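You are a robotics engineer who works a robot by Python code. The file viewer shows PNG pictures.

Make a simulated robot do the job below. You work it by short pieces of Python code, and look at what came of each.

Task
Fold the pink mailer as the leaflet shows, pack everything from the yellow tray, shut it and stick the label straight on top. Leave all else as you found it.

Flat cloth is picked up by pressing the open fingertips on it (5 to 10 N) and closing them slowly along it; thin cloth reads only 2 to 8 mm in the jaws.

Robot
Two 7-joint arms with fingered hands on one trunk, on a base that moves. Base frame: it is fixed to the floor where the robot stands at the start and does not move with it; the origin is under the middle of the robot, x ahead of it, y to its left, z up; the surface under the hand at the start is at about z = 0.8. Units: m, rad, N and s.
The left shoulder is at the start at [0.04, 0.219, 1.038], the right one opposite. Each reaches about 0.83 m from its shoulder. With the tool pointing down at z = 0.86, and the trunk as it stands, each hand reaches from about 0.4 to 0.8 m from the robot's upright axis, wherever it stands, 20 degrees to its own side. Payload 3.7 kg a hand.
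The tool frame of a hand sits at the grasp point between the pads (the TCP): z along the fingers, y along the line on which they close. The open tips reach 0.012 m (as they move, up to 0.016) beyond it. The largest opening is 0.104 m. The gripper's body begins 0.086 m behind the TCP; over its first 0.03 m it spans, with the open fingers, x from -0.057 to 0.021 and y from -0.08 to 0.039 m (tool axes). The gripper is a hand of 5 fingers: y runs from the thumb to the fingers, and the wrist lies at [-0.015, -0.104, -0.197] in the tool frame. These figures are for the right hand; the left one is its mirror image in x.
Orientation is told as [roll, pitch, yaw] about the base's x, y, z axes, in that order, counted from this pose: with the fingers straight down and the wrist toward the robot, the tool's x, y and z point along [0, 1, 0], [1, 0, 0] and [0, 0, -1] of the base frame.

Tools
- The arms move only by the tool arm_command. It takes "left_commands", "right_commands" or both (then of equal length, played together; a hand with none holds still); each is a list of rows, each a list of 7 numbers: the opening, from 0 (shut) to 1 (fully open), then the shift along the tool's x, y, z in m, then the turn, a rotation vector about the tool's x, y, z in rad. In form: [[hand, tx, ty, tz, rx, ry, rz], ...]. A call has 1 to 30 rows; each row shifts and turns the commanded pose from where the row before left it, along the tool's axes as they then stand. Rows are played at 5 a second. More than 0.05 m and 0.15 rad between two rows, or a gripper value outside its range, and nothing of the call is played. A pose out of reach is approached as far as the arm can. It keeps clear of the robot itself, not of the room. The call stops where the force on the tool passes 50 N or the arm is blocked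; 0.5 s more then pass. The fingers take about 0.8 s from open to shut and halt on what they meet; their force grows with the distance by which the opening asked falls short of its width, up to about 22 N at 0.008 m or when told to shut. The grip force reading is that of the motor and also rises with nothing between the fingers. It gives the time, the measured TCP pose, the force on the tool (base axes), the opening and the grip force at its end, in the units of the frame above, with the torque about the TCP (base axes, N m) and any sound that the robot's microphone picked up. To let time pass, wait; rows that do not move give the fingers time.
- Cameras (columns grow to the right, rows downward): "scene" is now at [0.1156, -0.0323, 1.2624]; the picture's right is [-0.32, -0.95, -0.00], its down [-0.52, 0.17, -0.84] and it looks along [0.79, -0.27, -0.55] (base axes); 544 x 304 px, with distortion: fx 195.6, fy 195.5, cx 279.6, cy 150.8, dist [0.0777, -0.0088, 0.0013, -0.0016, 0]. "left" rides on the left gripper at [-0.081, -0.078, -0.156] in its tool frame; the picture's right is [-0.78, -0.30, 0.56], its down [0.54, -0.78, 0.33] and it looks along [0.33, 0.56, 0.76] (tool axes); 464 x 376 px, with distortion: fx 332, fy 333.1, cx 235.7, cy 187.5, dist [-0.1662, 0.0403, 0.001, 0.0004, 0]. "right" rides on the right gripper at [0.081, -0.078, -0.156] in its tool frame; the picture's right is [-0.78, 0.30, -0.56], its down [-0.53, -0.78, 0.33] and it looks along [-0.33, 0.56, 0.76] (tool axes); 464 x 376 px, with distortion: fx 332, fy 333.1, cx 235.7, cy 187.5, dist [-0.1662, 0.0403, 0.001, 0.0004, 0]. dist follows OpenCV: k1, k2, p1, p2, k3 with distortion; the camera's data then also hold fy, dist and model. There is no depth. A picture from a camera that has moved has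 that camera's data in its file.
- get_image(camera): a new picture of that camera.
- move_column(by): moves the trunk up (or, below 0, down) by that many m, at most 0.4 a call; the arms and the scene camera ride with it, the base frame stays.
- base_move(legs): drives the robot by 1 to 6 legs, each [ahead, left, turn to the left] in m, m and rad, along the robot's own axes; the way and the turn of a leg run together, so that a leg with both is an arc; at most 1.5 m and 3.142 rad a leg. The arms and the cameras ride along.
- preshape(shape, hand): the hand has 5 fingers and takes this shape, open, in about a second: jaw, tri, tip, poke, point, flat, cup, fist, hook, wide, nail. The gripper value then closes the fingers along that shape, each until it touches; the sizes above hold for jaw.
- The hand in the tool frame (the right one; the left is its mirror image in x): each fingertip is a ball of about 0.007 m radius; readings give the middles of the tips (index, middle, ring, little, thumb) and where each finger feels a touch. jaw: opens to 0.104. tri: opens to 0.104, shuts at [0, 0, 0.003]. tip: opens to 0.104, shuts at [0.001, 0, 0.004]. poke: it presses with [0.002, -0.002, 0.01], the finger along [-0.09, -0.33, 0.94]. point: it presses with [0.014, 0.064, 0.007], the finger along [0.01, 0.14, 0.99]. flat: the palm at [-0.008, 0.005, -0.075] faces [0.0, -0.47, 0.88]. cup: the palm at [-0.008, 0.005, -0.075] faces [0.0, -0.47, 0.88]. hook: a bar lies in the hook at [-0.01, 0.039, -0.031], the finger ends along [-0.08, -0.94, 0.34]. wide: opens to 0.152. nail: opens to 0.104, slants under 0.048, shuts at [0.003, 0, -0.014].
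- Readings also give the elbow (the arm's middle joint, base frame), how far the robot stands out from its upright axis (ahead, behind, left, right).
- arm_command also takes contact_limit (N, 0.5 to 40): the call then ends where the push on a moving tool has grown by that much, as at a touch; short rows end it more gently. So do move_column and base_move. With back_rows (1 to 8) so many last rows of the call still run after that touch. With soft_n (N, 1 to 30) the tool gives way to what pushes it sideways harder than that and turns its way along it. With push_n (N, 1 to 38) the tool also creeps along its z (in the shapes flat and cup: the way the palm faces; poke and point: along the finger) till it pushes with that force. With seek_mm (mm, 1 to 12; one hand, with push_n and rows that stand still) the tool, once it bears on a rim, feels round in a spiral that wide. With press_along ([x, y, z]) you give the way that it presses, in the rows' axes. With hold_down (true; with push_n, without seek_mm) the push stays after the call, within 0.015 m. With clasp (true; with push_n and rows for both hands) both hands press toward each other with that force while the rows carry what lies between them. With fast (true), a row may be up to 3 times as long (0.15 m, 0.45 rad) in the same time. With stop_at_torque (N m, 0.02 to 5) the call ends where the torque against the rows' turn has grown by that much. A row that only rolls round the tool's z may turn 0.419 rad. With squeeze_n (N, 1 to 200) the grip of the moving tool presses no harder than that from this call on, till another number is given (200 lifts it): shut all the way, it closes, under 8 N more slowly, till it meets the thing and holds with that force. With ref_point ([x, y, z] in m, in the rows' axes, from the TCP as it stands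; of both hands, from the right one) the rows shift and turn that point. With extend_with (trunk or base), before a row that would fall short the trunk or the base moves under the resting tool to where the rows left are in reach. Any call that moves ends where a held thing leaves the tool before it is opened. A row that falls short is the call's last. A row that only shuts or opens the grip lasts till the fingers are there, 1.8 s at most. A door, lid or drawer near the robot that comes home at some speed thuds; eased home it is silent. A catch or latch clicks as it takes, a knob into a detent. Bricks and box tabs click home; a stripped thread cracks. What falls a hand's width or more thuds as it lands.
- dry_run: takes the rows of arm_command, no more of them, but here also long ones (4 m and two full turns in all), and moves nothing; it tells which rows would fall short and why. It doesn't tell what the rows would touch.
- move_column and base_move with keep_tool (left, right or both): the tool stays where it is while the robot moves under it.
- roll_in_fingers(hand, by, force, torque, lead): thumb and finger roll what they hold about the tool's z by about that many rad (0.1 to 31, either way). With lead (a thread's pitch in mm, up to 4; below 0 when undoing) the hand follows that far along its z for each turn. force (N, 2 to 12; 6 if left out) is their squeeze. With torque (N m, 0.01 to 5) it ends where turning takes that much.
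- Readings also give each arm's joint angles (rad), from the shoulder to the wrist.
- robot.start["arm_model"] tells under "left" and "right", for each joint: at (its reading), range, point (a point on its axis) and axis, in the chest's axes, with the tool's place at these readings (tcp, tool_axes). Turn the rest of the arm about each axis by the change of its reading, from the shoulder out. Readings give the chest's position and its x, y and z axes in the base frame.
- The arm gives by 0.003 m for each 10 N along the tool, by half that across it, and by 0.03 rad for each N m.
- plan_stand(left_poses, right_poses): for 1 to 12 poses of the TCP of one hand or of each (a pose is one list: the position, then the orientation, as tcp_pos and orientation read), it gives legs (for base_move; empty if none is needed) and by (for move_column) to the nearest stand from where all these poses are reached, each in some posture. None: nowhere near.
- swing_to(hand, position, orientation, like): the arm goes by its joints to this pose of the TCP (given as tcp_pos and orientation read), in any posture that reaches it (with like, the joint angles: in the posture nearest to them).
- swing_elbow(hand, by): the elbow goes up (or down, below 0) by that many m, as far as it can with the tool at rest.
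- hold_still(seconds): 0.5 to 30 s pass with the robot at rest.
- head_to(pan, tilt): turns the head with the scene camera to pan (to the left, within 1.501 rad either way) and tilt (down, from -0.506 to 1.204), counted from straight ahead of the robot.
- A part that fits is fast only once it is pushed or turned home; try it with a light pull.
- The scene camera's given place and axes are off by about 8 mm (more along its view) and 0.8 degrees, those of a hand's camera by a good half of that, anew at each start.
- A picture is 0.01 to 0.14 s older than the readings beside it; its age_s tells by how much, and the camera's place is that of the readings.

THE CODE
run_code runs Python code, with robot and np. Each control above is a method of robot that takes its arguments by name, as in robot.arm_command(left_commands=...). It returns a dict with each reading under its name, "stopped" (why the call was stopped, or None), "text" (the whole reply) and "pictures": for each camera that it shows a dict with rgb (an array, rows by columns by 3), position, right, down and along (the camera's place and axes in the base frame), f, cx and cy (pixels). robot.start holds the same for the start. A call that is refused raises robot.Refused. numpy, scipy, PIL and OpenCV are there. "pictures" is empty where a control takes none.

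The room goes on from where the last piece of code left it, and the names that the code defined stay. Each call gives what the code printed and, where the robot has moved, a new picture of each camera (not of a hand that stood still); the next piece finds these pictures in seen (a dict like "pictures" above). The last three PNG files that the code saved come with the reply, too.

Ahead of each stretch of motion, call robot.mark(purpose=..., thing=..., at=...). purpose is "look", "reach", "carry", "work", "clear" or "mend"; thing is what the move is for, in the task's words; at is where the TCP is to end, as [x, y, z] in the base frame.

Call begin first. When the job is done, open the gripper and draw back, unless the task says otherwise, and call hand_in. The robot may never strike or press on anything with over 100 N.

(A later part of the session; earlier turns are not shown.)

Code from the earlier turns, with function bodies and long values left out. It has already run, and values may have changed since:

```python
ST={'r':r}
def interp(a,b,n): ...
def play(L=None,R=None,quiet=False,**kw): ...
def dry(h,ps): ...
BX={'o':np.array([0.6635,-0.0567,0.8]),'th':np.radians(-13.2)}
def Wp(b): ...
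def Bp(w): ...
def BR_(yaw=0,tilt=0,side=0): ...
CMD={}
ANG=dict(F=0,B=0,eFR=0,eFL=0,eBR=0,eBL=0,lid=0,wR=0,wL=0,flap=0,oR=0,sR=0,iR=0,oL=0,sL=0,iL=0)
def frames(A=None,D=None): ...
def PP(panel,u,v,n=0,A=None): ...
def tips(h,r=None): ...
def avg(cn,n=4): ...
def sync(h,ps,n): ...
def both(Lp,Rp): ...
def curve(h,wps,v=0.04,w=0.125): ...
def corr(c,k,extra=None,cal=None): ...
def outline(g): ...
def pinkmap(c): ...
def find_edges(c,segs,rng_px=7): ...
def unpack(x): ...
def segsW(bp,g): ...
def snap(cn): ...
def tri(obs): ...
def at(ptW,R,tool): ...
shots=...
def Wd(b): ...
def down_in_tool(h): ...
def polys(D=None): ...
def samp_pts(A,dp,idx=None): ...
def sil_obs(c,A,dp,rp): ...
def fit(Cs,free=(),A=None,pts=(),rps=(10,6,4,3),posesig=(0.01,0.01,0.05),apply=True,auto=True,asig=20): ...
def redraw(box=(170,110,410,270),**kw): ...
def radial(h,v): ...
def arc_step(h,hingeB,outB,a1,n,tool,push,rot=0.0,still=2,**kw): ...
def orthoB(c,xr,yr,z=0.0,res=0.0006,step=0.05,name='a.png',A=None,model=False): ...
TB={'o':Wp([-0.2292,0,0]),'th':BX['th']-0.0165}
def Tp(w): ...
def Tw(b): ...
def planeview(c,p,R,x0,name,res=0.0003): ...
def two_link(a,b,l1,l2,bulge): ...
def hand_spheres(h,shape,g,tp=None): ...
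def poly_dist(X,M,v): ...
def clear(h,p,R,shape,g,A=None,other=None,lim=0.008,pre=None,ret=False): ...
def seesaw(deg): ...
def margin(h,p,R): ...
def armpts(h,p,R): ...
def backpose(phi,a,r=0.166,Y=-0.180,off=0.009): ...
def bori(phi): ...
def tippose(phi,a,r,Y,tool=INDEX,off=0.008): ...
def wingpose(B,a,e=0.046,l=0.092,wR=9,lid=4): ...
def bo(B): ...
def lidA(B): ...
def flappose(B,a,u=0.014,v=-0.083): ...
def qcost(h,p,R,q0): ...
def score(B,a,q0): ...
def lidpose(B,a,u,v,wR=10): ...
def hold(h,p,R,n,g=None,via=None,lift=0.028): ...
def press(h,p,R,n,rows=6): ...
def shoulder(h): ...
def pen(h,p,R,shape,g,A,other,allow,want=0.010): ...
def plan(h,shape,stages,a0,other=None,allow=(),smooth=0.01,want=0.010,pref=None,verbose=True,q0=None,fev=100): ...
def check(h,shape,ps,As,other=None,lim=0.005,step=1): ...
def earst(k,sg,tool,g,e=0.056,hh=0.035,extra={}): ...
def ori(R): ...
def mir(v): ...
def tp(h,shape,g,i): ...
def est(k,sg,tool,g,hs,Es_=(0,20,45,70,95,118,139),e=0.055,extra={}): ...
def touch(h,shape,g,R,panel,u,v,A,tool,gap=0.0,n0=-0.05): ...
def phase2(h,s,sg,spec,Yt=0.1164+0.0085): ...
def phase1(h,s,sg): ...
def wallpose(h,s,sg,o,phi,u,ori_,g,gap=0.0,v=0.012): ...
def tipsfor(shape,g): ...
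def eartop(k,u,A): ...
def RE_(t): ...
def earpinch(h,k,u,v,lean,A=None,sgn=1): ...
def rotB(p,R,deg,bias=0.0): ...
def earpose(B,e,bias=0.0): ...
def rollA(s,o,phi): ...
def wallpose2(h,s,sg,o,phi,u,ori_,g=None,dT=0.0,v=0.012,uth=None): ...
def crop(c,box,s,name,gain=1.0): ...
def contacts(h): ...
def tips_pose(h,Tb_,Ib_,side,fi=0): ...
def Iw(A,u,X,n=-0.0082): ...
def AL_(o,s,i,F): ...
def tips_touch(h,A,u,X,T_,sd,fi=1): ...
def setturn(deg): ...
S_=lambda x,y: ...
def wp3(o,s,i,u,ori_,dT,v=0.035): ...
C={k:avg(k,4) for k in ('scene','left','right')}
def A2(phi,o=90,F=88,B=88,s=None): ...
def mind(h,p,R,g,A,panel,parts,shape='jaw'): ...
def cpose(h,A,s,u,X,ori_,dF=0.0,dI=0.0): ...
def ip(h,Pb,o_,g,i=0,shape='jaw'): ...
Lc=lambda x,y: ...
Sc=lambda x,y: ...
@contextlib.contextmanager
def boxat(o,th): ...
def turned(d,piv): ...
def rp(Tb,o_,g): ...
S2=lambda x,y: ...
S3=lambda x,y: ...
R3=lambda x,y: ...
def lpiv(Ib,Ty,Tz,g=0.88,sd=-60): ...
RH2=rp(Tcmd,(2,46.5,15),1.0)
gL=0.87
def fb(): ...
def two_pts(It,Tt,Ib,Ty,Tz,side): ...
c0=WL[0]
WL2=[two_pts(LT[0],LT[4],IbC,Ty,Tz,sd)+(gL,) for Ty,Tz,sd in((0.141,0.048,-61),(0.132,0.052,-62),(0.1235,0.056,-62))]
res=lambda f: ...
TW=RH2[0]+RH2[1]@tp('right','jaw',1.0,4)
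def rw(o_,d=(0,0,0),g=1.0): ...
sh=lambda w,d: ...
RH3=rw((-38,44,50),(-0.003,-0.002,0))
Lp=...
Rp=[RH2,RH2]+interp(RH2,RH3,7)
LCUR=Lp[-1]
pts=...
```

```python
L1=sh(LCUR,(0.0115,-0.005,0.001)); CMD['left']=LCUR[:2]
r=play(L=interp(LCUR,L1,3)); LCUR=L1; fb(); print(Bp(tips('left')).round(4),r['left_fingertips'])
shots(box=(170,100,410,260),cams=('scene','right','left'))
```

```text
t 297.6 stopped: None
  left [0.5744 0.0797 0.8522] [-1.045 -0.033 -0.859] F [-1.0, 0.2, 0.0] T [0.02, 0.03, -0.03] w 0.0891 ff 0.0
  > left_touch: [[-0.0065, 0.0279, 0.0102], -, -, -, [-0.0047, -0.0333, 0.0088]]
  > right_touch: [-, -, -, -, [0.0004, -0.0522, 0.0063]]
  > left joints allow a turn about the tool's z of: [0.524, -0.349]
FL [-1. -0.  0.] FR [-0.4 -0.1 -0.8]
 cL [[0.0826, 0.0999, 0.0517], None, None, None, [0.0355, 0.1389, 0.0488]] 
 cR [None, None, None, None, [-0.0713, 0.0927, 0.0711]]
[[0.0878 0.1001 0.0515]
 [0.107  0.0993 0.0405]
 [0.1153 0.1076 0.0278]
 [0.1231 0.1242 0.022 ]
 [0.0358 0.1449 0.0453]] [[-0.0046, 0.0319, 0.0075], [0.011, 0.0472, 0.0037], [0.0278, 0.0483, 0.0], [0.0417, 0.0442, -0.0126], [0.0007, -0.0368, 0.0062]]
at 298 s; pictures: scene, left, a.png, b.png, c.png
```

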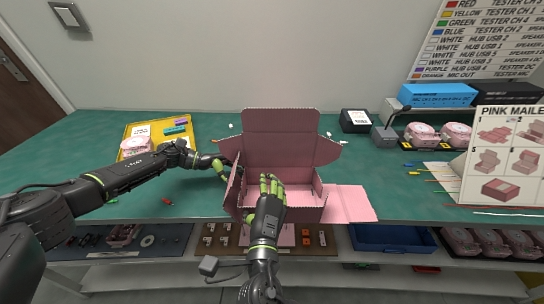

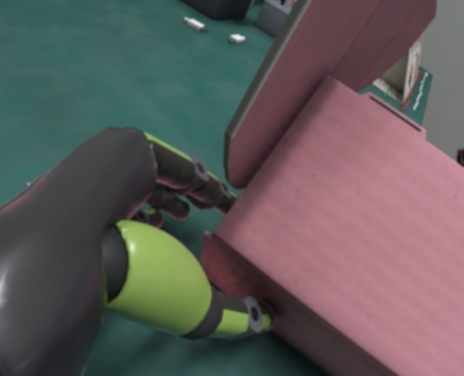

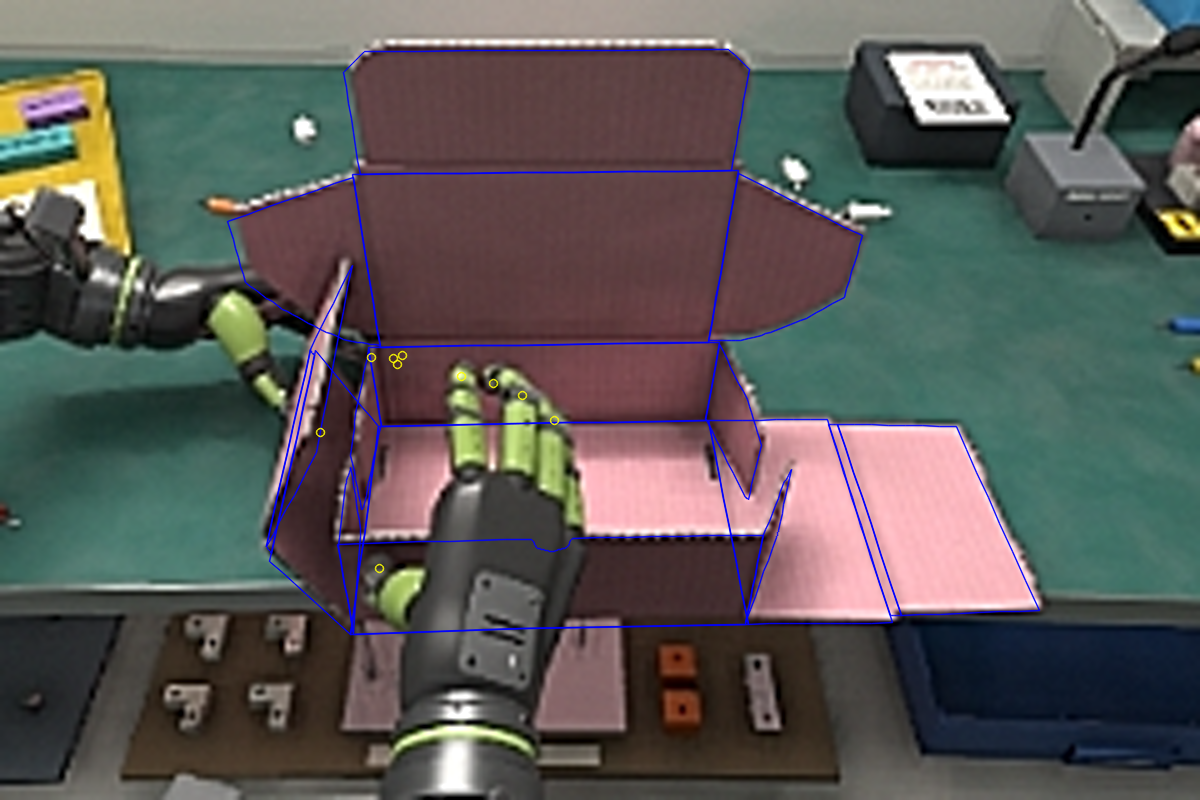

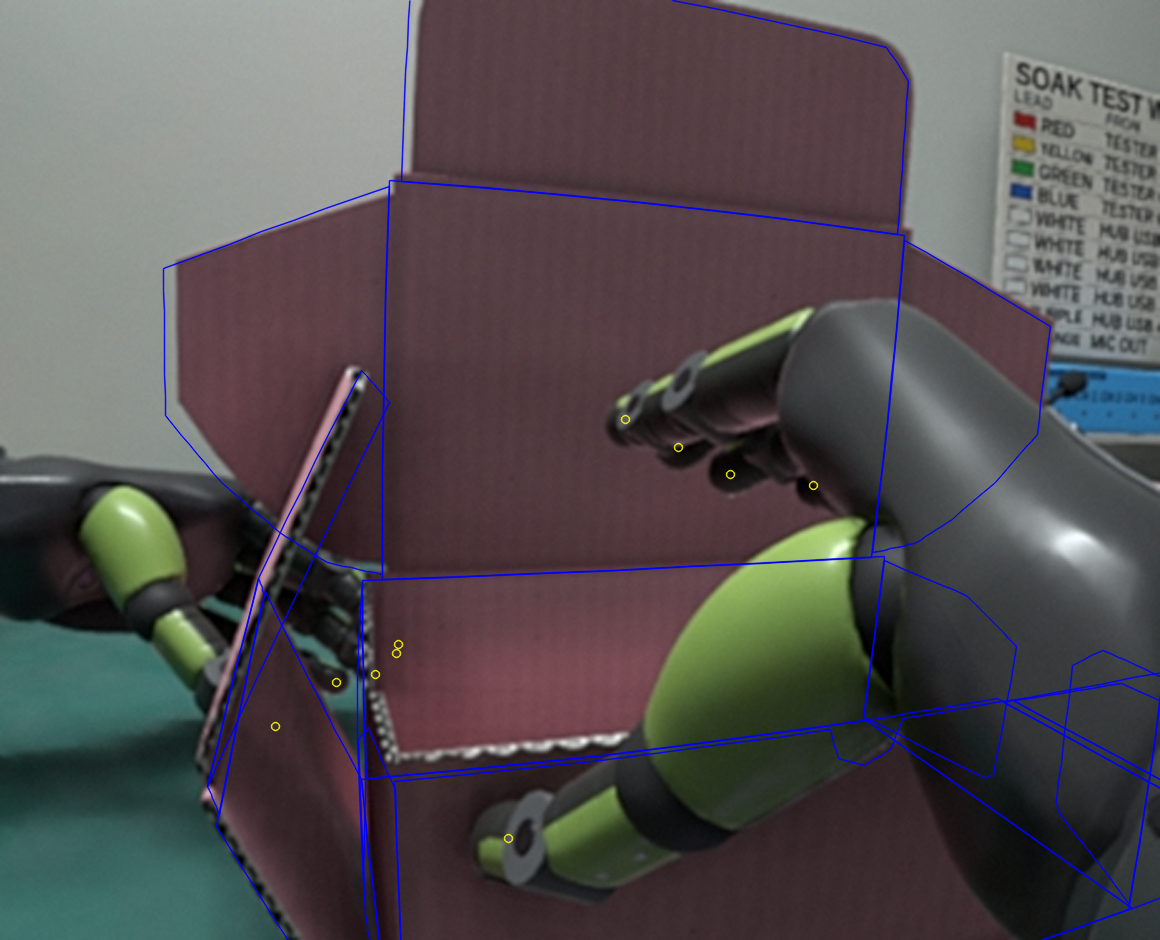

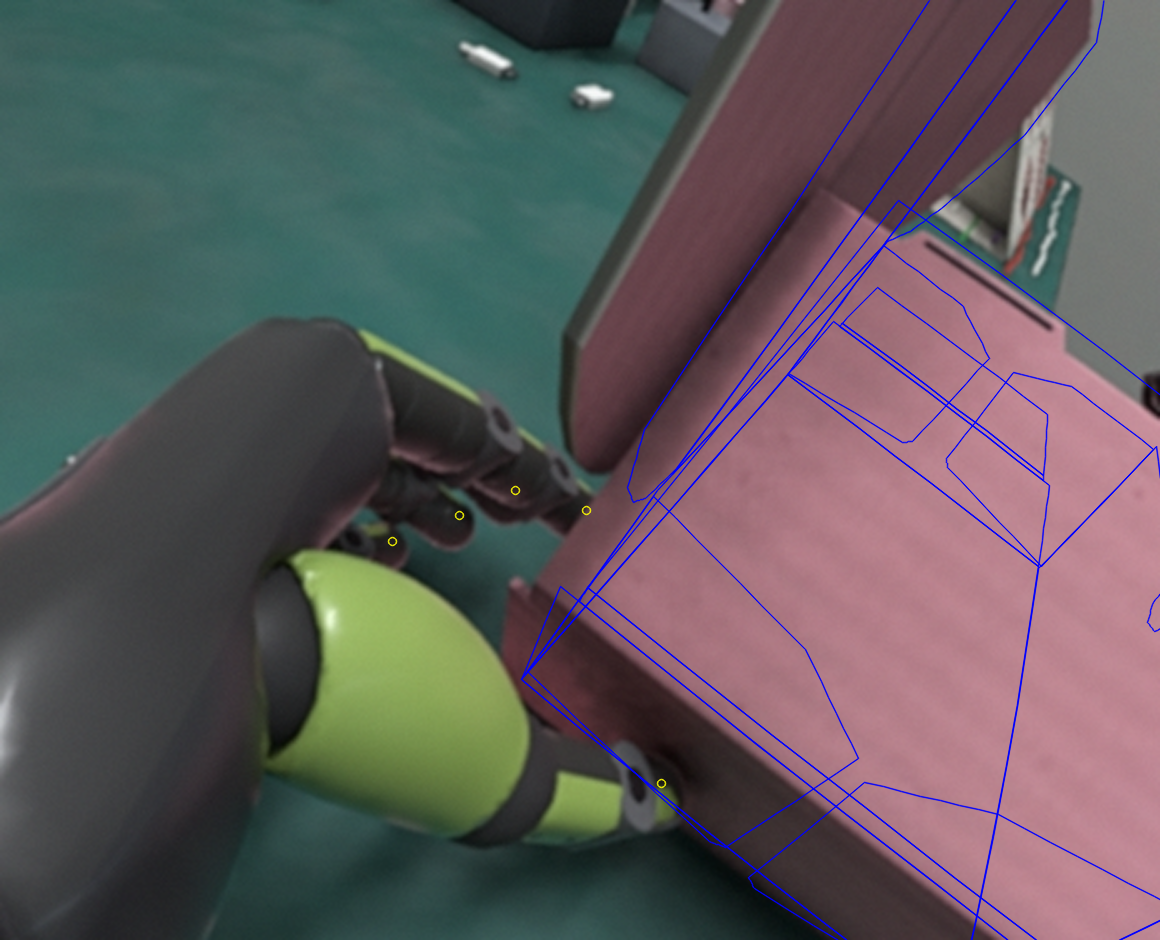

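```python
pts=[(C['scene'],'lid',(0.142,0.107),S2(360,165)),(C['scene'],'lid',(0.142,-0.107),S2(737,167)),(C['scene'],'B',(0,-0.1145),S2(708,421)),(C['scene'],'B',(0,0.1145),S2(383,422)),(C['scene'],'F',(0,0.1145),S2(746,624)),(C['scene'],'F',(0.0813,0.1145),S2(764,537)),(C['scene'],'F',(0.0813,-0.1145),S2(342,537)),(C['scene'],'oR',(0.0834,-0.0759),S2(893,623)),(C['scene'],'oR',(0.0834,0.0759),S2(828,420)),
(C['right'],'lid',(0.142,0.107),Lc(394,175)),(C['right'],'iL',(0.082,0.0685),Lc(358,375)),(C['right'],'F',(0.0813,-0.1145),Lc(395,757)),(C['right'],'B',(0.0813,0.1145),Lc(368,573)),(C['right'],'oL',(0.0834,0.0759),Lc(207,797)),
(C['left'],'iL',(0.082,-0.0685),Lc(822,188)),(C['left'],'oL',(0.0834,-0.0759),Lc(516,581)),(C['left'],'wL',(0.074,-0.109),Lc(572,338)),(C['left'],'wL',(0.074,-0.06),Lc(566,415))]
fit(list(C.values()),['oL','iL','F','B','lid'],pts=pts[:-2],auto=False)
print(np.degrees(BX['th']-TB['th']),Tp(BX['o'])); print(np.linalg.inv(frames()['lid'])@np.r_[Bp(PP('iL',0.082,-0.0685)),1])
print(Bp(tips('left')).round(4)); print(Bp(tips('right')).round(4))
crop(C['left'],(220,10,400,200),6,'c.png',1.6)
```

```text
n [] rms 5.62 shift(box axes) [ 0.0044 -0.0022] turn -1.33 {'oL': (np.float64(63.3), np.float64(0.4)), 'iL': (np.float64(44.2), np.float64(0.7)), 'F': (np.float64(92.0), np.float64(0.8)), 'B': (np.float64(90.6), np.float64(1.6)), 'lid': (np.float64(1.6), np.float64(2.5))}
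0.46269883720985533 [ 0.0515 -0.0118  0.    ]
[0.0746 0.1213 0.0038 1.    ]
[[0.081  0.1042 0.0515]
 [0.1002 0.1039 0.0405]
 [0.1083 0.1124 0.0278]
 [0.1158 0.1291 0.022 ]
 [0.028  0.1478 0.0453]]
[[-0.0196  0.0498  0.1509]
 [-0.0173  0.0327  0.1432]
 [-0.0196  0.0168  0.1359]
 [-0.0368 -0.0003  0.1354]
 [-0.0844  0.0927  0.0711]]
at 298 s; pictures: c.png
```

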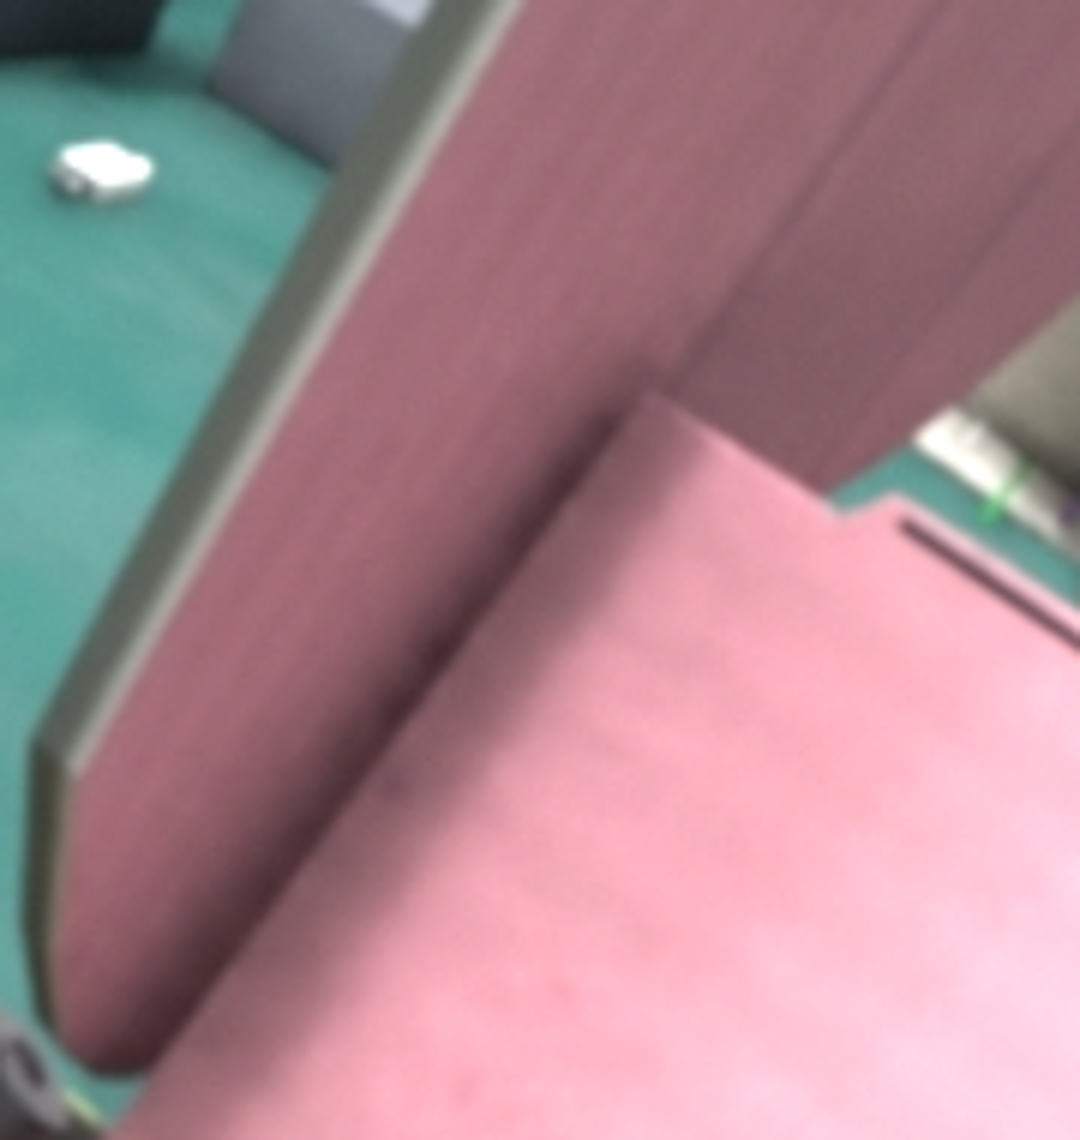

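```python
LT=np.array(ST['r']['left_fingertips']); IbC=Bp(LCUR[0]+LCUR[1]@LT[0]); TbC=Bp(LCUR[0]+LCUR[1]@LT[4]); print(IbC,TbC)
L2=two_pts(LT[0],LT[4],IbC+[-0.0015,0,0.001],TbC[1]-0.012,0.050,-61)+(gL,); print(ori(L2[1]))
CMD['left']=LCUR[:2]
robot.mark(purpose='work',thing='left side wall of the pink mailer',at=L2[0].tolist())
r=play(L=interp(LCUR,L2,5)); LCUR=L2; fb(); print(Bp(tips('left')).round(4),r['left_fingertips'])
ANG.update(oL=76)
shots(box=(170,100,410,260),cams=('scene','right','left'))
```

```text
[0.0814 0.1049 0.0522] [0.0283 0.1485 0.0461]
[-24.2351  -0.7068 -61.    ]
t 300.0 stopped: None
  left [0.5676 0.0766 0.8555] [-1.06   0.01  -0.652] F [0.4, 0.8, -0.6] T [-0.02, -0.04, -0.03] w 0.0878 ff 0.1
  > left_touch: [-, -, -, -, [-0.0031, -0.0331, 0.01]]
  > right_touch: [-, -, -, -, [0.0002, -0.0518, 0.0075]]
  > left joints allow a turn about the tool's z of: [1.047, -0.175]
FL [ 0.2  0.9 -0.6] FR [-0.8 -0.7  0.4]
 cL [None, None, None, None, [0.0202, 0.13, 0.0517]] 
 cR [None, None, None, None, [-0.077, 0.0932, 0.0708]]
[[0.0896 0.1001 0.0552]
 [0.0984 0.1081 0.0417]
 [0.104  0.1181 0.0288]
 [0.1075 0.1361 0.0229]
 [0.0206 0.1365 0.0511]] [[-0.0061, 0.0424, 0.0066], [0.011, 0.0472, 0.0037], [0.0278, 0.0483, 0.0], [0.0417, 0.0442, -0.0126], [0.0004, -0.0354, 0.005]]
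at 301 s; pictures: scene, left, a.png, b.png, c.png
```

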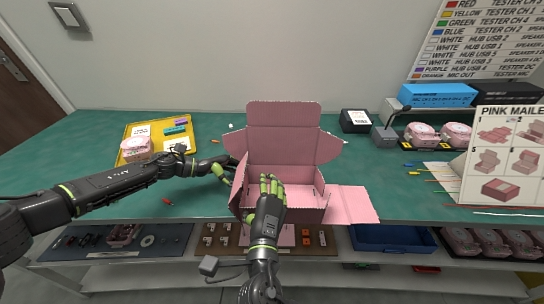

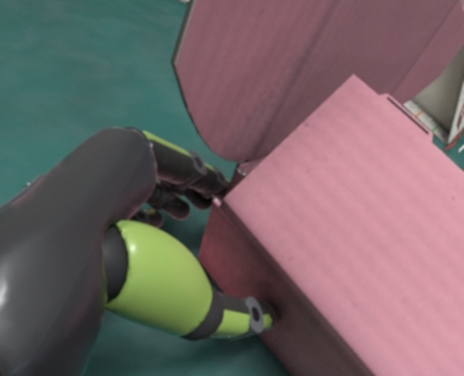

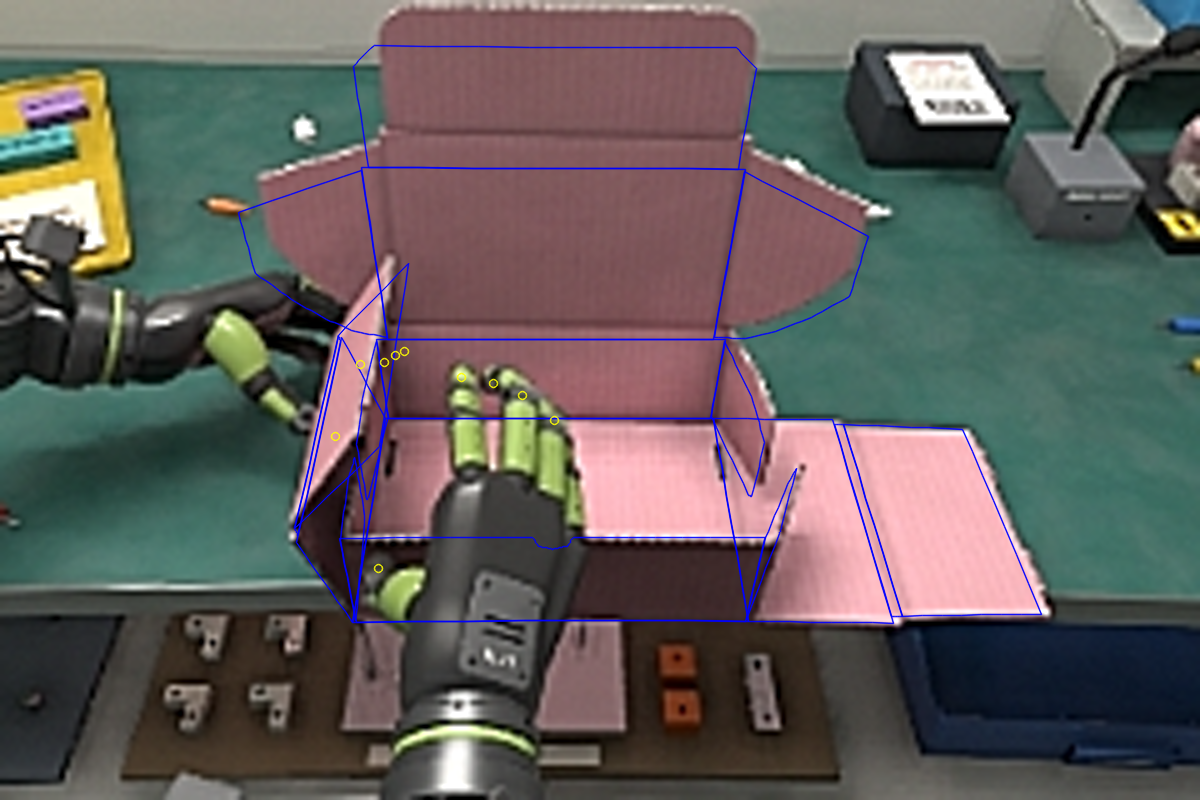

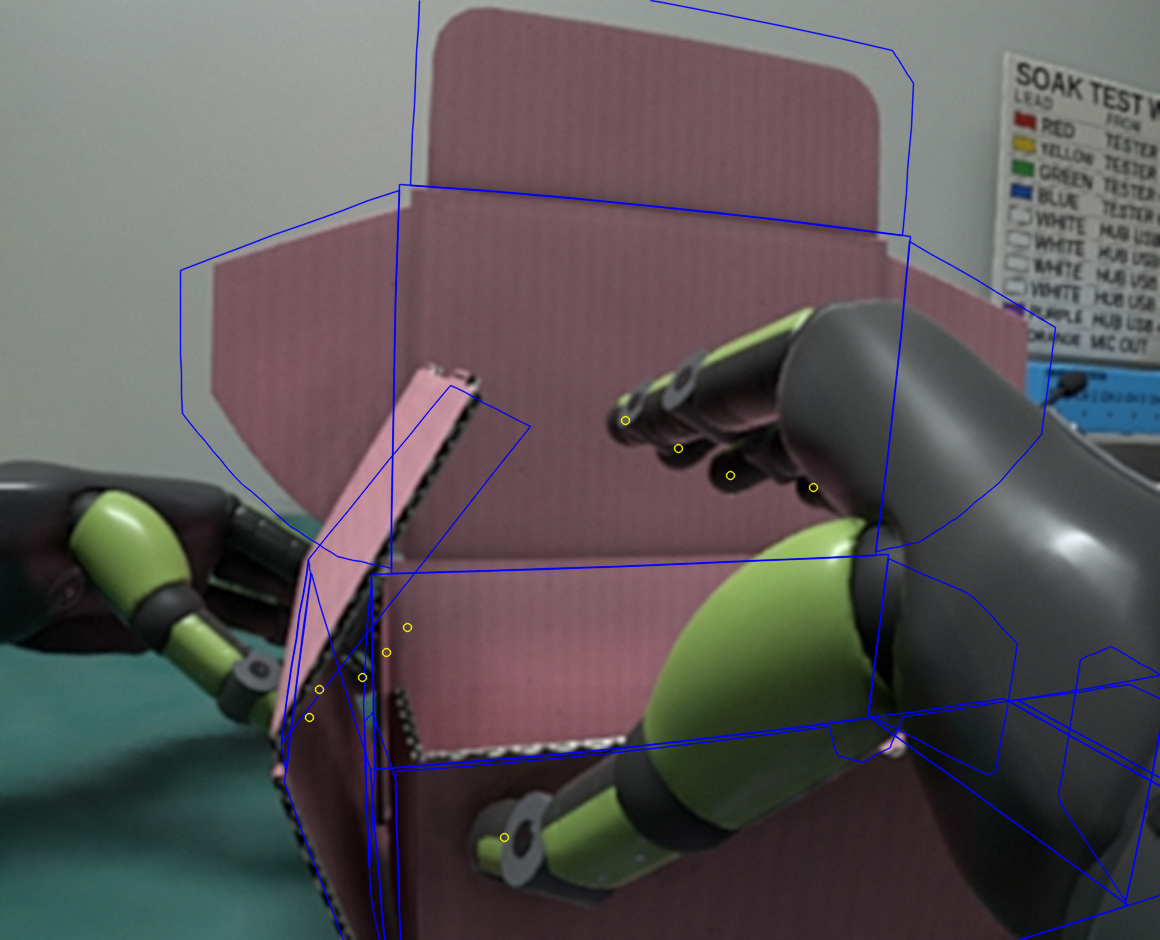

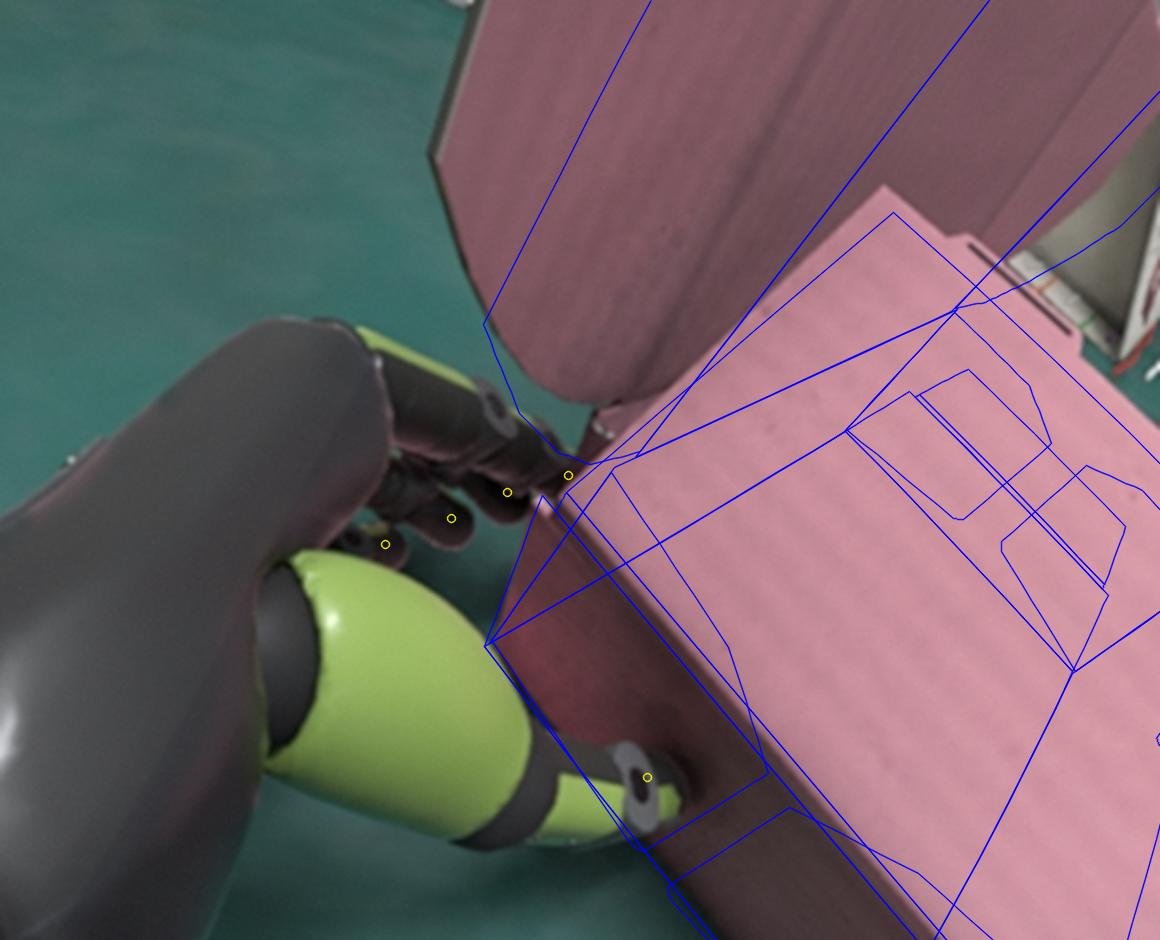

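```python
pts=[(C['scene'],'lid',(0.142,0.107),S2(380,131)),(C['scene'],'lid',(0.142,-0.107),S2(748,135)),(C['scene'],'B',(0,-0.1145),S2(718,421)),(C['scene'],'B',(0,0.1145),S2(391,421)),(C['scene'],'F',(0,0.1145),S2(755,623)),(C['scene'],'F',(0.0813,0.1145),S2(775,541)),(C['scene'],'F',(0.0813,-0.1145),S2(350,540)),(C['scene'],'oR',(0.0834,-0.0759),S2(900,624)),(C['scene'],'oR',(0.0834,0.0759),S2(838,420)),
(C['right'],'lid',(0.142,0.107),Lc(412,189)),(C['right'],'iL',(0.082,0.0685),Lc(478,390)),(C['right'],'F',(0.0813,-0.1145),Lc(420,757)),(C['right'],'B',(0.0813,0.1145),Lc(385,560)),(C['right'],'oL',(0.0834,0.0759),Lc(279,772)),
(C['left'],'iL',(0.082,-0.0685),Lc(884,186)),(C['left'],'oL',(0.0834,-0.0759),Lc(540,500)),(C['left'],'B',(0.0813,0.1145),Lc(598,412))]
fit(list(C.values()),['oL','iL','F','B','lid'],pts=pts,auto=False)
print(np.degrees(BX['th']-TB['th']),Tp(BX['o'])); print(np.linalg.inv(frames()['lid'])@np.r_[Bp(PP('iL',0.082,-0.0685)),1])
print(Bp(tips('left')).round(4)); print(Bp(tips('right')).round(4))
for o in(75,80,85,90): print(o,Bp(PP('iL',0.082,0,0,{'oL':o})).round(3))
```

```text
n [] rms 3.19 shift(box axes) [-0.0002 -0.0063] turn -0.65 {'oL': (np.float64(72.1), np.float64(0.3)), 'iL': (np.float64(39.1), np.float64(0.6)), 'F': (np.float64(91.0), np.float64(0.8)), 'B': (np.float64(81.7), np.float64(1.2)), 'lid': (np.float64(1.7), np.float64(1.9))}
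-0.18767174149155774 [ 0.0514 -0.0182  0.    ]
[0.0752 0.1034 0.028  1.    ]
[[0.0886 0.1075 0.0552]
 [0.0973 0.1156 0.0417]
 [0.1028 0.1257 0.0288]
 [0.1061 0.1436 0.0229]
 [0.0192 0.143  0.0511]]
[[-0.0201  0.0558  0.1507]
 [-0.0176  0.0388  0.1429]
 [-0.0197  0.0229  0.1356]
 [-0.0366  0.0055  0.1351]
 [-0.0855  0.0987  0.0714]]
75 [0.    0.095 0.159]
80 [0.    0.082 0.156]
85 [-0.     0.068  0.152]
90 [-0.     0.055  0.148]
at 301 s; pictures: none, as the robot has not moved
```

```python
LT=np.array(ST['r']['left_fingertips']); IbC=Bp(LCUR[0]+LCUR[1]@LT[0]); TbC=Bp(LCUR[0]+LCUR[1]@LT[4]); print(IbC,TbC)
L3=two_pts(LT[0],LT[4],[0.094,0.096,0.056],0.143,0.051,-61)+(gL,); L4=two_pts(LT[0],LT[4],[0.0795,0.096,0.056],0.143,0.051,-61)+(gL,)
print(ori(L3[1]),margin('left',L3[0],L3[1]))
TW=RH3[0]+RH3[1]@tp('right','jaw',1.0,4); print(Bp(TW))
for o_ in((-38,53,50),(-38,53,60),(-38,53,70)):
    w=rw(o_); T5=Bp(np.array([w[0]+w[1]@tp('right','jaw',1.0,i) for i in range(4)]))
    print(o_,margin('right',w[0],w[1]),T5.round(3).tolist(),np.hypot(T5[:,1]-0.1164,T5[:,2]).round(3),clear('right',w[0],w[1],'jaw',1.0,A={'oL':90},lim=0.01))
RH4=rw((-38,53,58),(0,0,-0.002)); dry('right',interp(RH3,RH4,4));
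```

```text
[0.0885 0.108  0.0548] [0.0189 0.1433 0.0508]
[-33.7464   0.0668 -61.    ] 0.67
[-0.0865  0.1005  0.067 ]
(-38, 53, 50) 0.37 [[-0.03, 0.062, 0.164], [-0.027, 0.047, 0.156], [-0.029, 0.031, 0.151], [-0.044, 0.012, 0.152]] [0.173 0.171 0.174 0.185] thumb3/F- 3, middle3/iL- 4, middle2/iL- 6, middle1/iL- 9, thumb3/eFL+ 10
(-38, 53, 60) 0.53 [[-0.031, 0.062, 0.165], [-0.026, 0.048, 0.156], [-0.025, 0.032, 0.149], [-0.037, 0.011, 0.148]] [0.174 0.17  0.171 0.181] middle3/iL- 3, thumb3/F- 3, middle3/iL+ 5, middle2/iL+ 6, index2/iL- 9, index1/iL- 9, thumb3/eFL+ 10
(-38, 53, 70) 0.55 [[-0.032, 0.061, 0.165], [-0.024, 0.049, 0.155], [-0.021, 0.034, 0.148], [-0.03, 0.012, 0.144]] [0.174 0.169 0.169 0.178] middle3/iL- 2, thumb3/F- 3, middle3/iL+ 4, middle2/iL+ 6, index2/iL- 8, index1/iL- 8, index3/iL- 9, thumb3/eFL+ 10
right every row is in reach
right fingertips at the last pose, as now bent (base frame): [[0.47, 0.028, 0.962], [0.471, 0.012, 0.956], [0.468, -0.004, 0.949], [0.449, -0.019, 0.945], [0.425, 0.076, 0.871]]
at 303 s; pictures: scene
```

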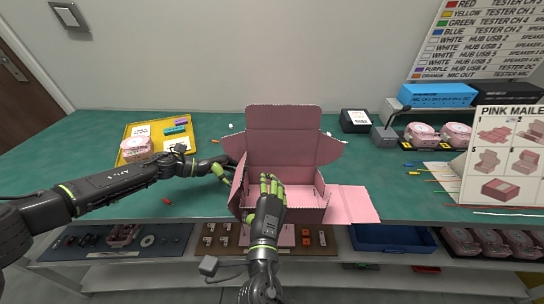

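```python
L4=two_pts(LT[0],LT[4],[0.076,0.096,0.056],0.142,0.051,-61)+(gL,)
RH4a=rw((-38,54,50),(0.001,-0.002,-0.001)); RH4=rw((-38,54,50),(0.0075,-0.002,-0.001))
Lp=interp(LCUR,L3,3)+interp(L3,L4,4); Rp=interp(RH3,RH4a,3)+interp(RH4a,RH4,4)
CMD['left']=LCUR[:2]; CMD['right']=RH3[:2]
robot.mark(purpose='work',thing='front and back walls of the pink mailer',at=L4[0].tolist())
r=play(L=Lp,R=Rp); LCUR=L4; RCUR=RH4; fb(); print(Bp(tips('left')).round(4),r['left_fingertips']); print(Bp(tips('right')).round(4))
ANG.update(B=91,F=93)
shots(box=(170,100,410,260),cams=('scene','right','left'))
```

```text
t 305.5 stopped: None
  left [0.5602 0.0724 0.8546] [-1.065 -0.002 -0.817] F [1.2, -0.6, -0.3] T [-0.06, 0.0, 0.04] w 0.0904 ff 4.7
  right [0.4508 0.045  0.9173] [ 0.863 -0.938 -0.902] F [-1.5, -0.2, -0.1] T [-0.01, 0.04, 0.02] w 0.1021 ff 0.1
  > left_touch: [[-0.0068, 0.0456, 0.0084], -, -, -, [-0.0053, -0.0437, 0.0076]]
  > right_touch: [-, -, -, -, [-0.0003, -0.0557, 0.0076]]
  > left joints allow a turn about the tool's z of: [0.698, -0.349]
  > right joints allow a turn about the tool's z of: [0.349, -3.84]
FL [ 1.3 -0.3 -0.3] FR [-1.4 -0.5 -0.1]
 cL [[0.0794, 0.0929, 0.0546], None, None, None, [0.0055, 0.143, 0.0535]] 
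 cR [None, None, None, None, [-0.072, 0.0965, 0.0674]]
[[0.0857 0.0929 0.0551]
 [0.0868 0.1039 0.0416]
 [0.0941 0.1109 0.0284]
 [0.1056 0.1294 0.0221]
 [0.0055 0.1489 0.0501]] [[-0.0055, 0.0509, 0.0052], [0.011, 0.0457, 0.0031], [0.0274, 0.048, 0.0009], [0.0434, 0.0475, -0.0151], [0.0001, -0.0469, 0.0049]]
[[-0.0231  0.0597  0.1633]
 [-0.021   0.0438  0.1564]
 [-0.0224  0.0272  0.1505]
 [-0.0394  0.0099  0.1496]
 [-0.0785  0.0976  0.0681]]
at 306 s; pictures: scene, right, left, a.png, b.png, c.png
```

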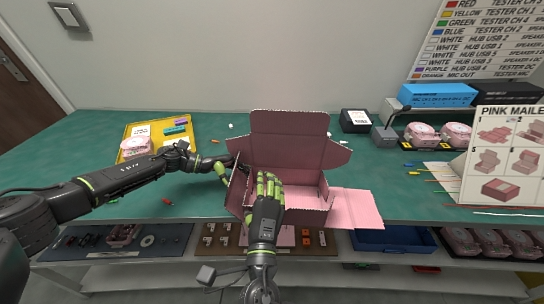

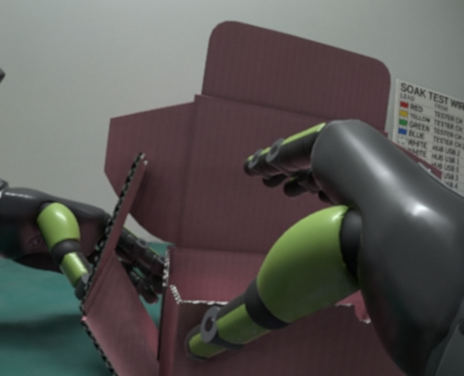

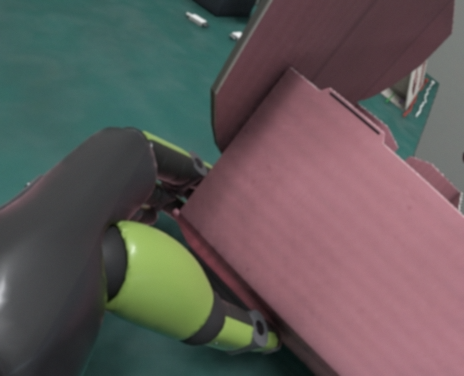

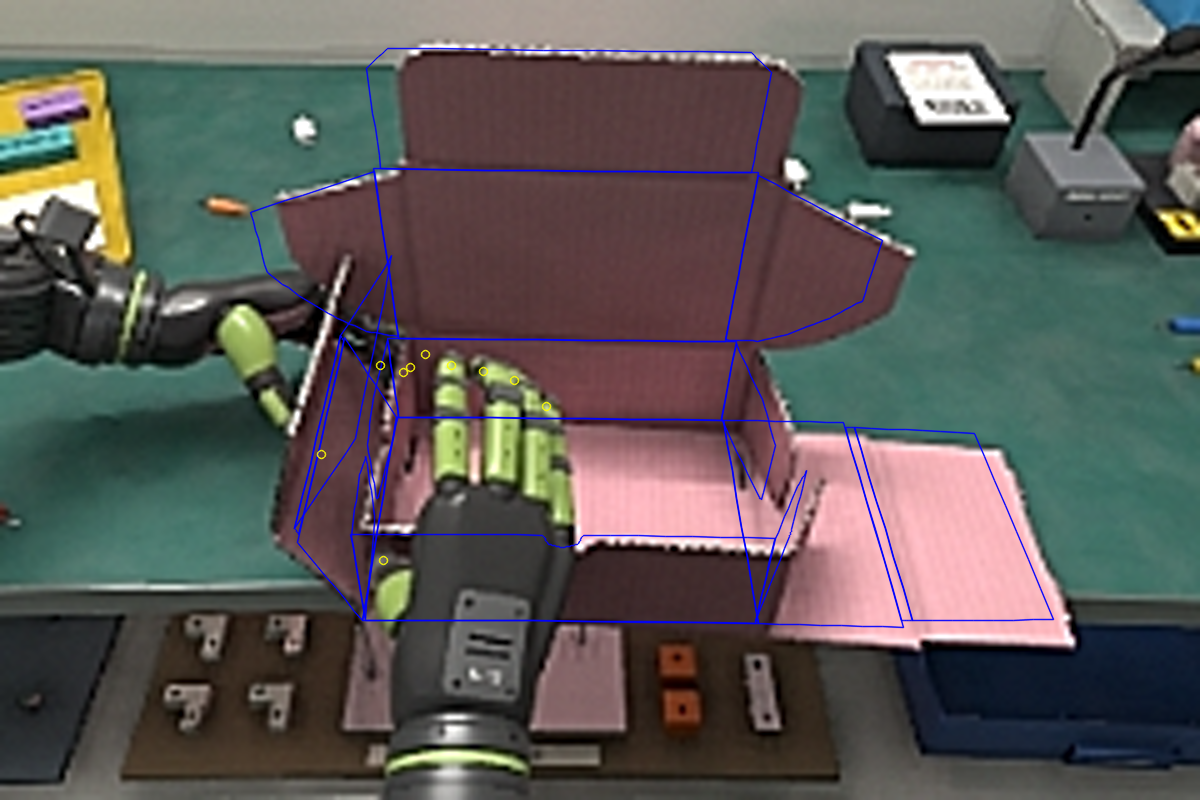

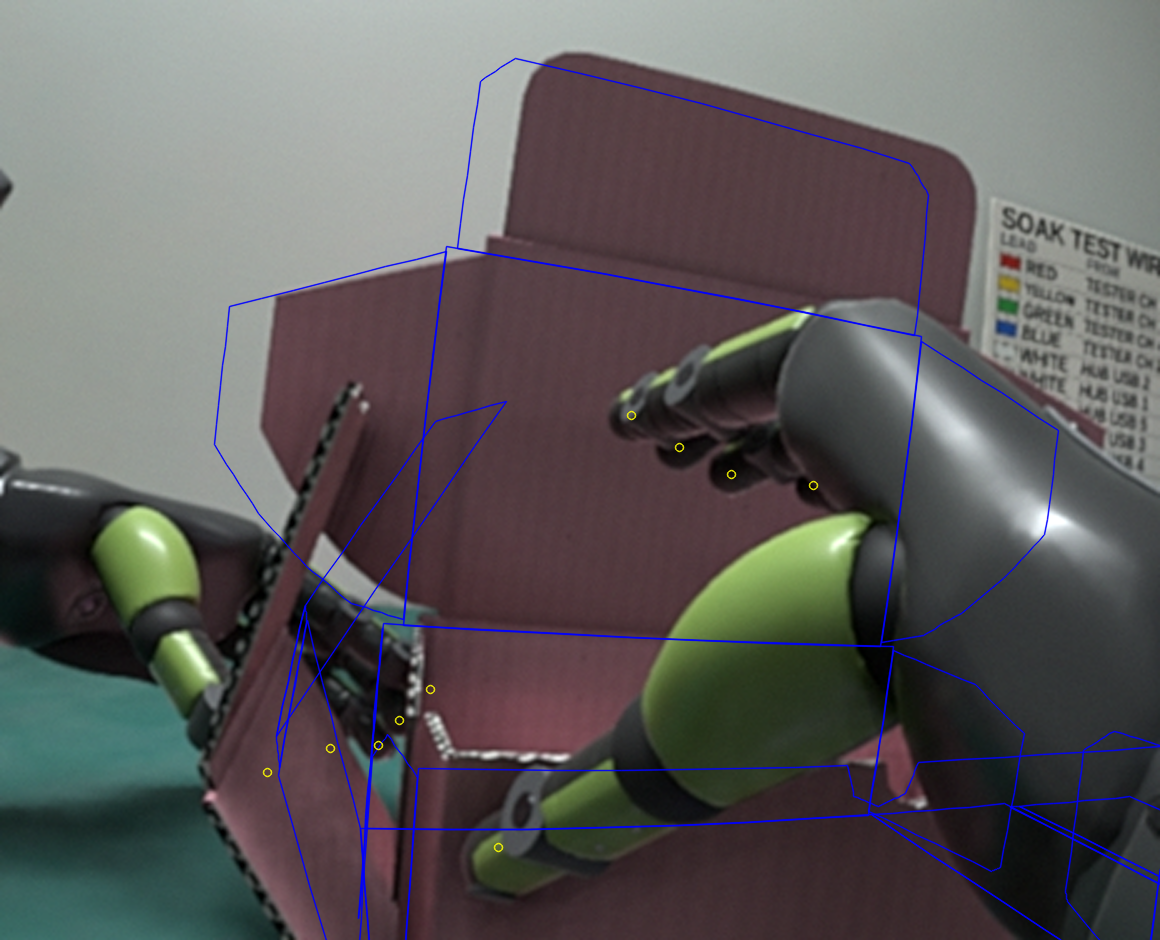

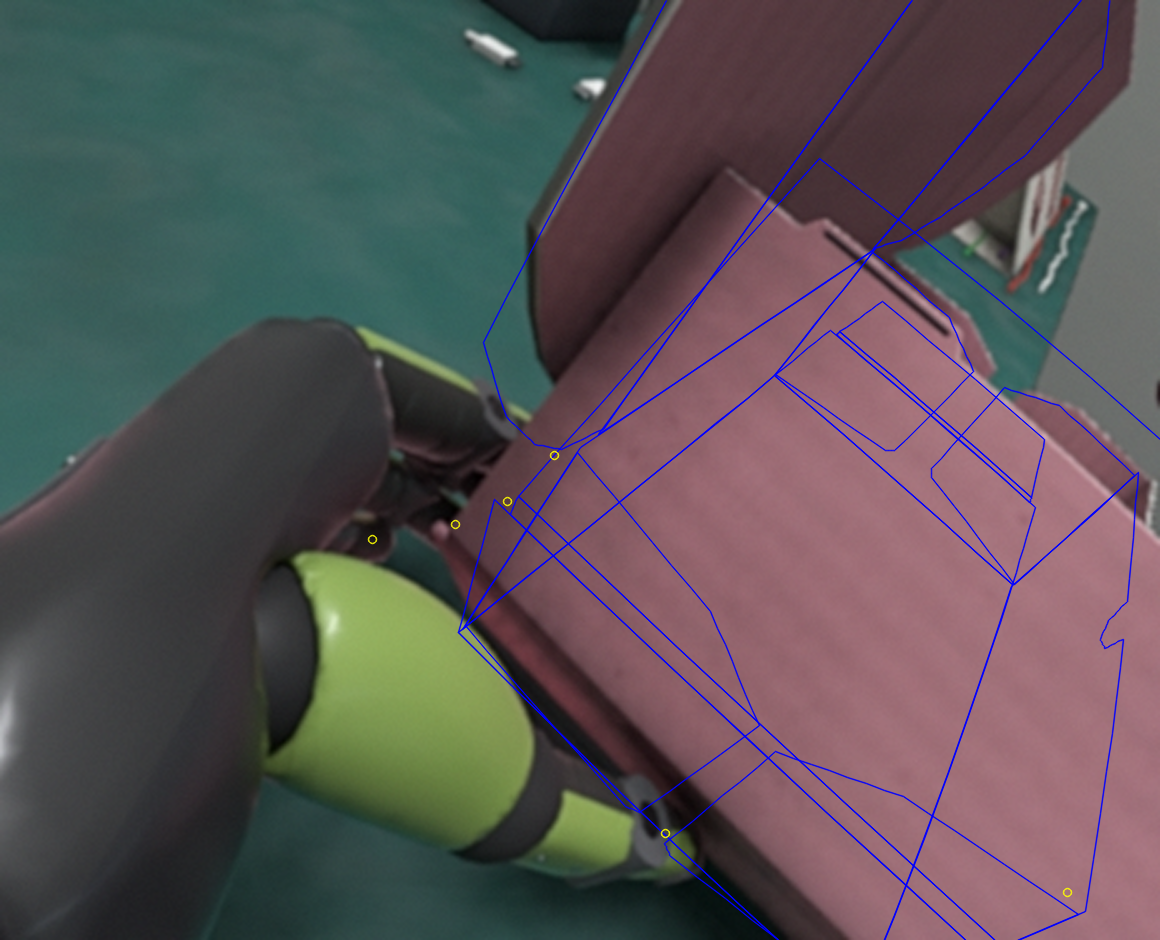

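```python
pts=[(C['scene'],'lid',(0.142,0.107),S2(403,163)),(C['scene'],'B',(0,-0.1145),S2(742,430)),(C['scene'],'F',(0,0.1145),S2(772,637)),(C['scene'],'F',(0.0813,0.1145),S2(791,553)),(C['scene'],'F',(0.0813,-0.1145),S2(367,527)),(C['scene'],'oR',(0.0834,-0.0759),S2(918,648)),(C['scene'],'oR',(0.0834,0.0759),S2(868,437)),
(C['right'],'lid',(0.142,0.107),Lc(488,237)),(C['right'],'iL',(0.082,0.0685),Lc(355,387)),(C['right'],'F',(0.0813,-0.1145),Lc(450,754)),(C['right'],'B',(0.0813,0.1145),Lc(418,628)),(C['right'],'oL',(0.0834,0.0759),Lc(210,797)),
(C['left'],'iL',(0.082,-0.0685),Lc(727,169)),(C['left'],'oL',(0.0834,-0.0759),Lc(440,525))]
fit(list(C.values()),['oL','iL','F','B','lid'],pts=pts,auto=False)
print(np.degrees(BX['th']-TB['th']),Tp(BX['o']))
print(Bp(tips('left')).round(4)); print(Bp(tips('right')).round(4))
def pinchF(Y,z,o_,g,X=-0.0759): return (Wp([X,Y,z]),BR_(*o_),g)
for o_ in((0,3,40),(0,3,48)):
    w=pinchF(0.072,0.061,o_,0.0); print(o_,margin('right',w[0],w[1]),Bp(np.array([w[0]+w[1]@tp('right','jaw',0,i) for i in range(5)])).round(3).tolist(),clear('right',w[0],w[1],'jaw',0.03,A={'F':90,'oL':90,'iL':55,'eFL':90},lim=0.012))
```

```text
n [] rms 3.28 shift(box axes) [-0.0025 -0.0115] turn -3.39 {'oL': (np.float64(56.5), np.float64(0.2)), 'iL': (np.float64(42.4), np.float64(0.6)), 'F': (np.float64(92.4), np.float64(0.6)), 'B': (np.float64(95.2), np.float64(1.9)), 'lid': (np.float64(-4.6), np.float64(3.2))}
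-3.5750245269464975 [ 0.0488 -0.0297  0.    ]
[[ 0.0819  0.1094  0.0551]
 [ 0.0823  0.1205  0.0416]
 [ 0.0893  0.1279  0.0284]
 [ 0.0996  0.147   0.0221]
 [-0.0014  0.1606  0.0501]]
[[-0.0248  0.0699  0.1633]
 [-0.0218  0.0541  0.1564]
 [-0.0221  0.0374  0.1505]
 [-0.0381  0.0192  0.1496]
 [-0.0823  0.1044  0.0681]]
(0, 3, 40) 0.28 [[-0.069, 0.079, 0.063], [-0.068, 0.066, 0.051], [-0.067, 0.051, 0.044], [-0.066, 0.032, 0.043], [-0.084, 0.074, 0.059]] index1/iL+ 0, index3/F+ 1, thumb3/F- 1, middle3/F+ 1, palm/iL+ 2, ring3/F+ 3, little3/F+ 4, thumb2/F- 4, palm/F+ 6, middle2/F+ 8, palm/F- 8, index2/F+ 10, little1/F+ 11
(0, 3, 48) 0.29 [[-0.069, 0.079, 0.063], [-0.068, 0.068, 0.05], [-0.067, 0.054, 0.041], [-0.066, 0.035, 0.038], [-0.084, 0.074, 0.059]] palm/F- -5, palm/F+ -4, index3/F+ 1, thumb3/F- 1, middle3/F+ 1, ring3/F+ 3, little3/F+ 4, thumb2/F- 4, middle2/F+ 8, little1/F+ 9, index2/F+ 10, index1/iL+ 10, palm/iL+ 12
at 306 s; pictures: none, as the robot has not moved
```

```python
ANG.update(B=91,lid=0)
LB=tips_pose('left',[0.029,0.180,0.047],[0.112,0.097,0.056],-60); print(LB[2],ori(LB[1]),margin('left',LB[0],LB[1]),clear('left',LB[0],LB[1],'jaw',LB[2],A={'B':70,'oL':47,'eBL':78},lim=0.006))
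WR=[rp([-0.106,0.094,0.066],(-27,44,47),0.88),rp([-0.118,0.074,0.062],(-10,20,41),0.6),pinchF(0.063,0.064,(0,3,38),0.36,-0.092)]
CMD['right']=RCUR[:2]; CMD['left']=LCUR[:2]
Rp=curve('right',WR,v=0.02,w=0.13); Lp=interp(LCUR,LB,5)
for k,q in enumerate(Rp): print(k,clear('right',q[0],q[1],'jaw',q[2],A={'F':90 if k<1 else 76,'oL':50,'eFL':80},lim=0.006))
for k,q in enumerate(Lp): print(k,clear('left',q[0],q[1],'jaw',q[2],A={'B':90-4*(k+1),'oL':56-2*(k+1),'eBL':80},lim=0.004))
dry('right',Rp+[pinchF(0.063,0.064,(0,3,38),0.0)]); dry('left',Lp);
```

```text
0.9862211693057806 [-43.1126   2.0995 -60.    ] 0.30 
0 
1 
2 
3 
4 
5 
6 
7 
0 index3/B- 1, index3/eBL+ 3, thumb3/oL- 4
1 index3/B- 3
2 
3 
4 
right every row is in reach
right fingertips at the last pose, as now bent (base frame): [[0.482, 0.021, 0.871], [0.481, 0.008, 0.86], [0.477, -0.008, 0.852], [0.467, -0.029, 0.858], [0.37, 0.051, 0.863]]
left every row is in reach
left fingertips at the last pose, as now bent (base frame): [[0.61, 0.015, 0.857], [0.616, 0.024, 0.842], [0.627, 0.028, 0.829], [0.646, 0.038, 0.824], [0.565, 0.101, 0.848]]
at 306 s; pictures: scene
```

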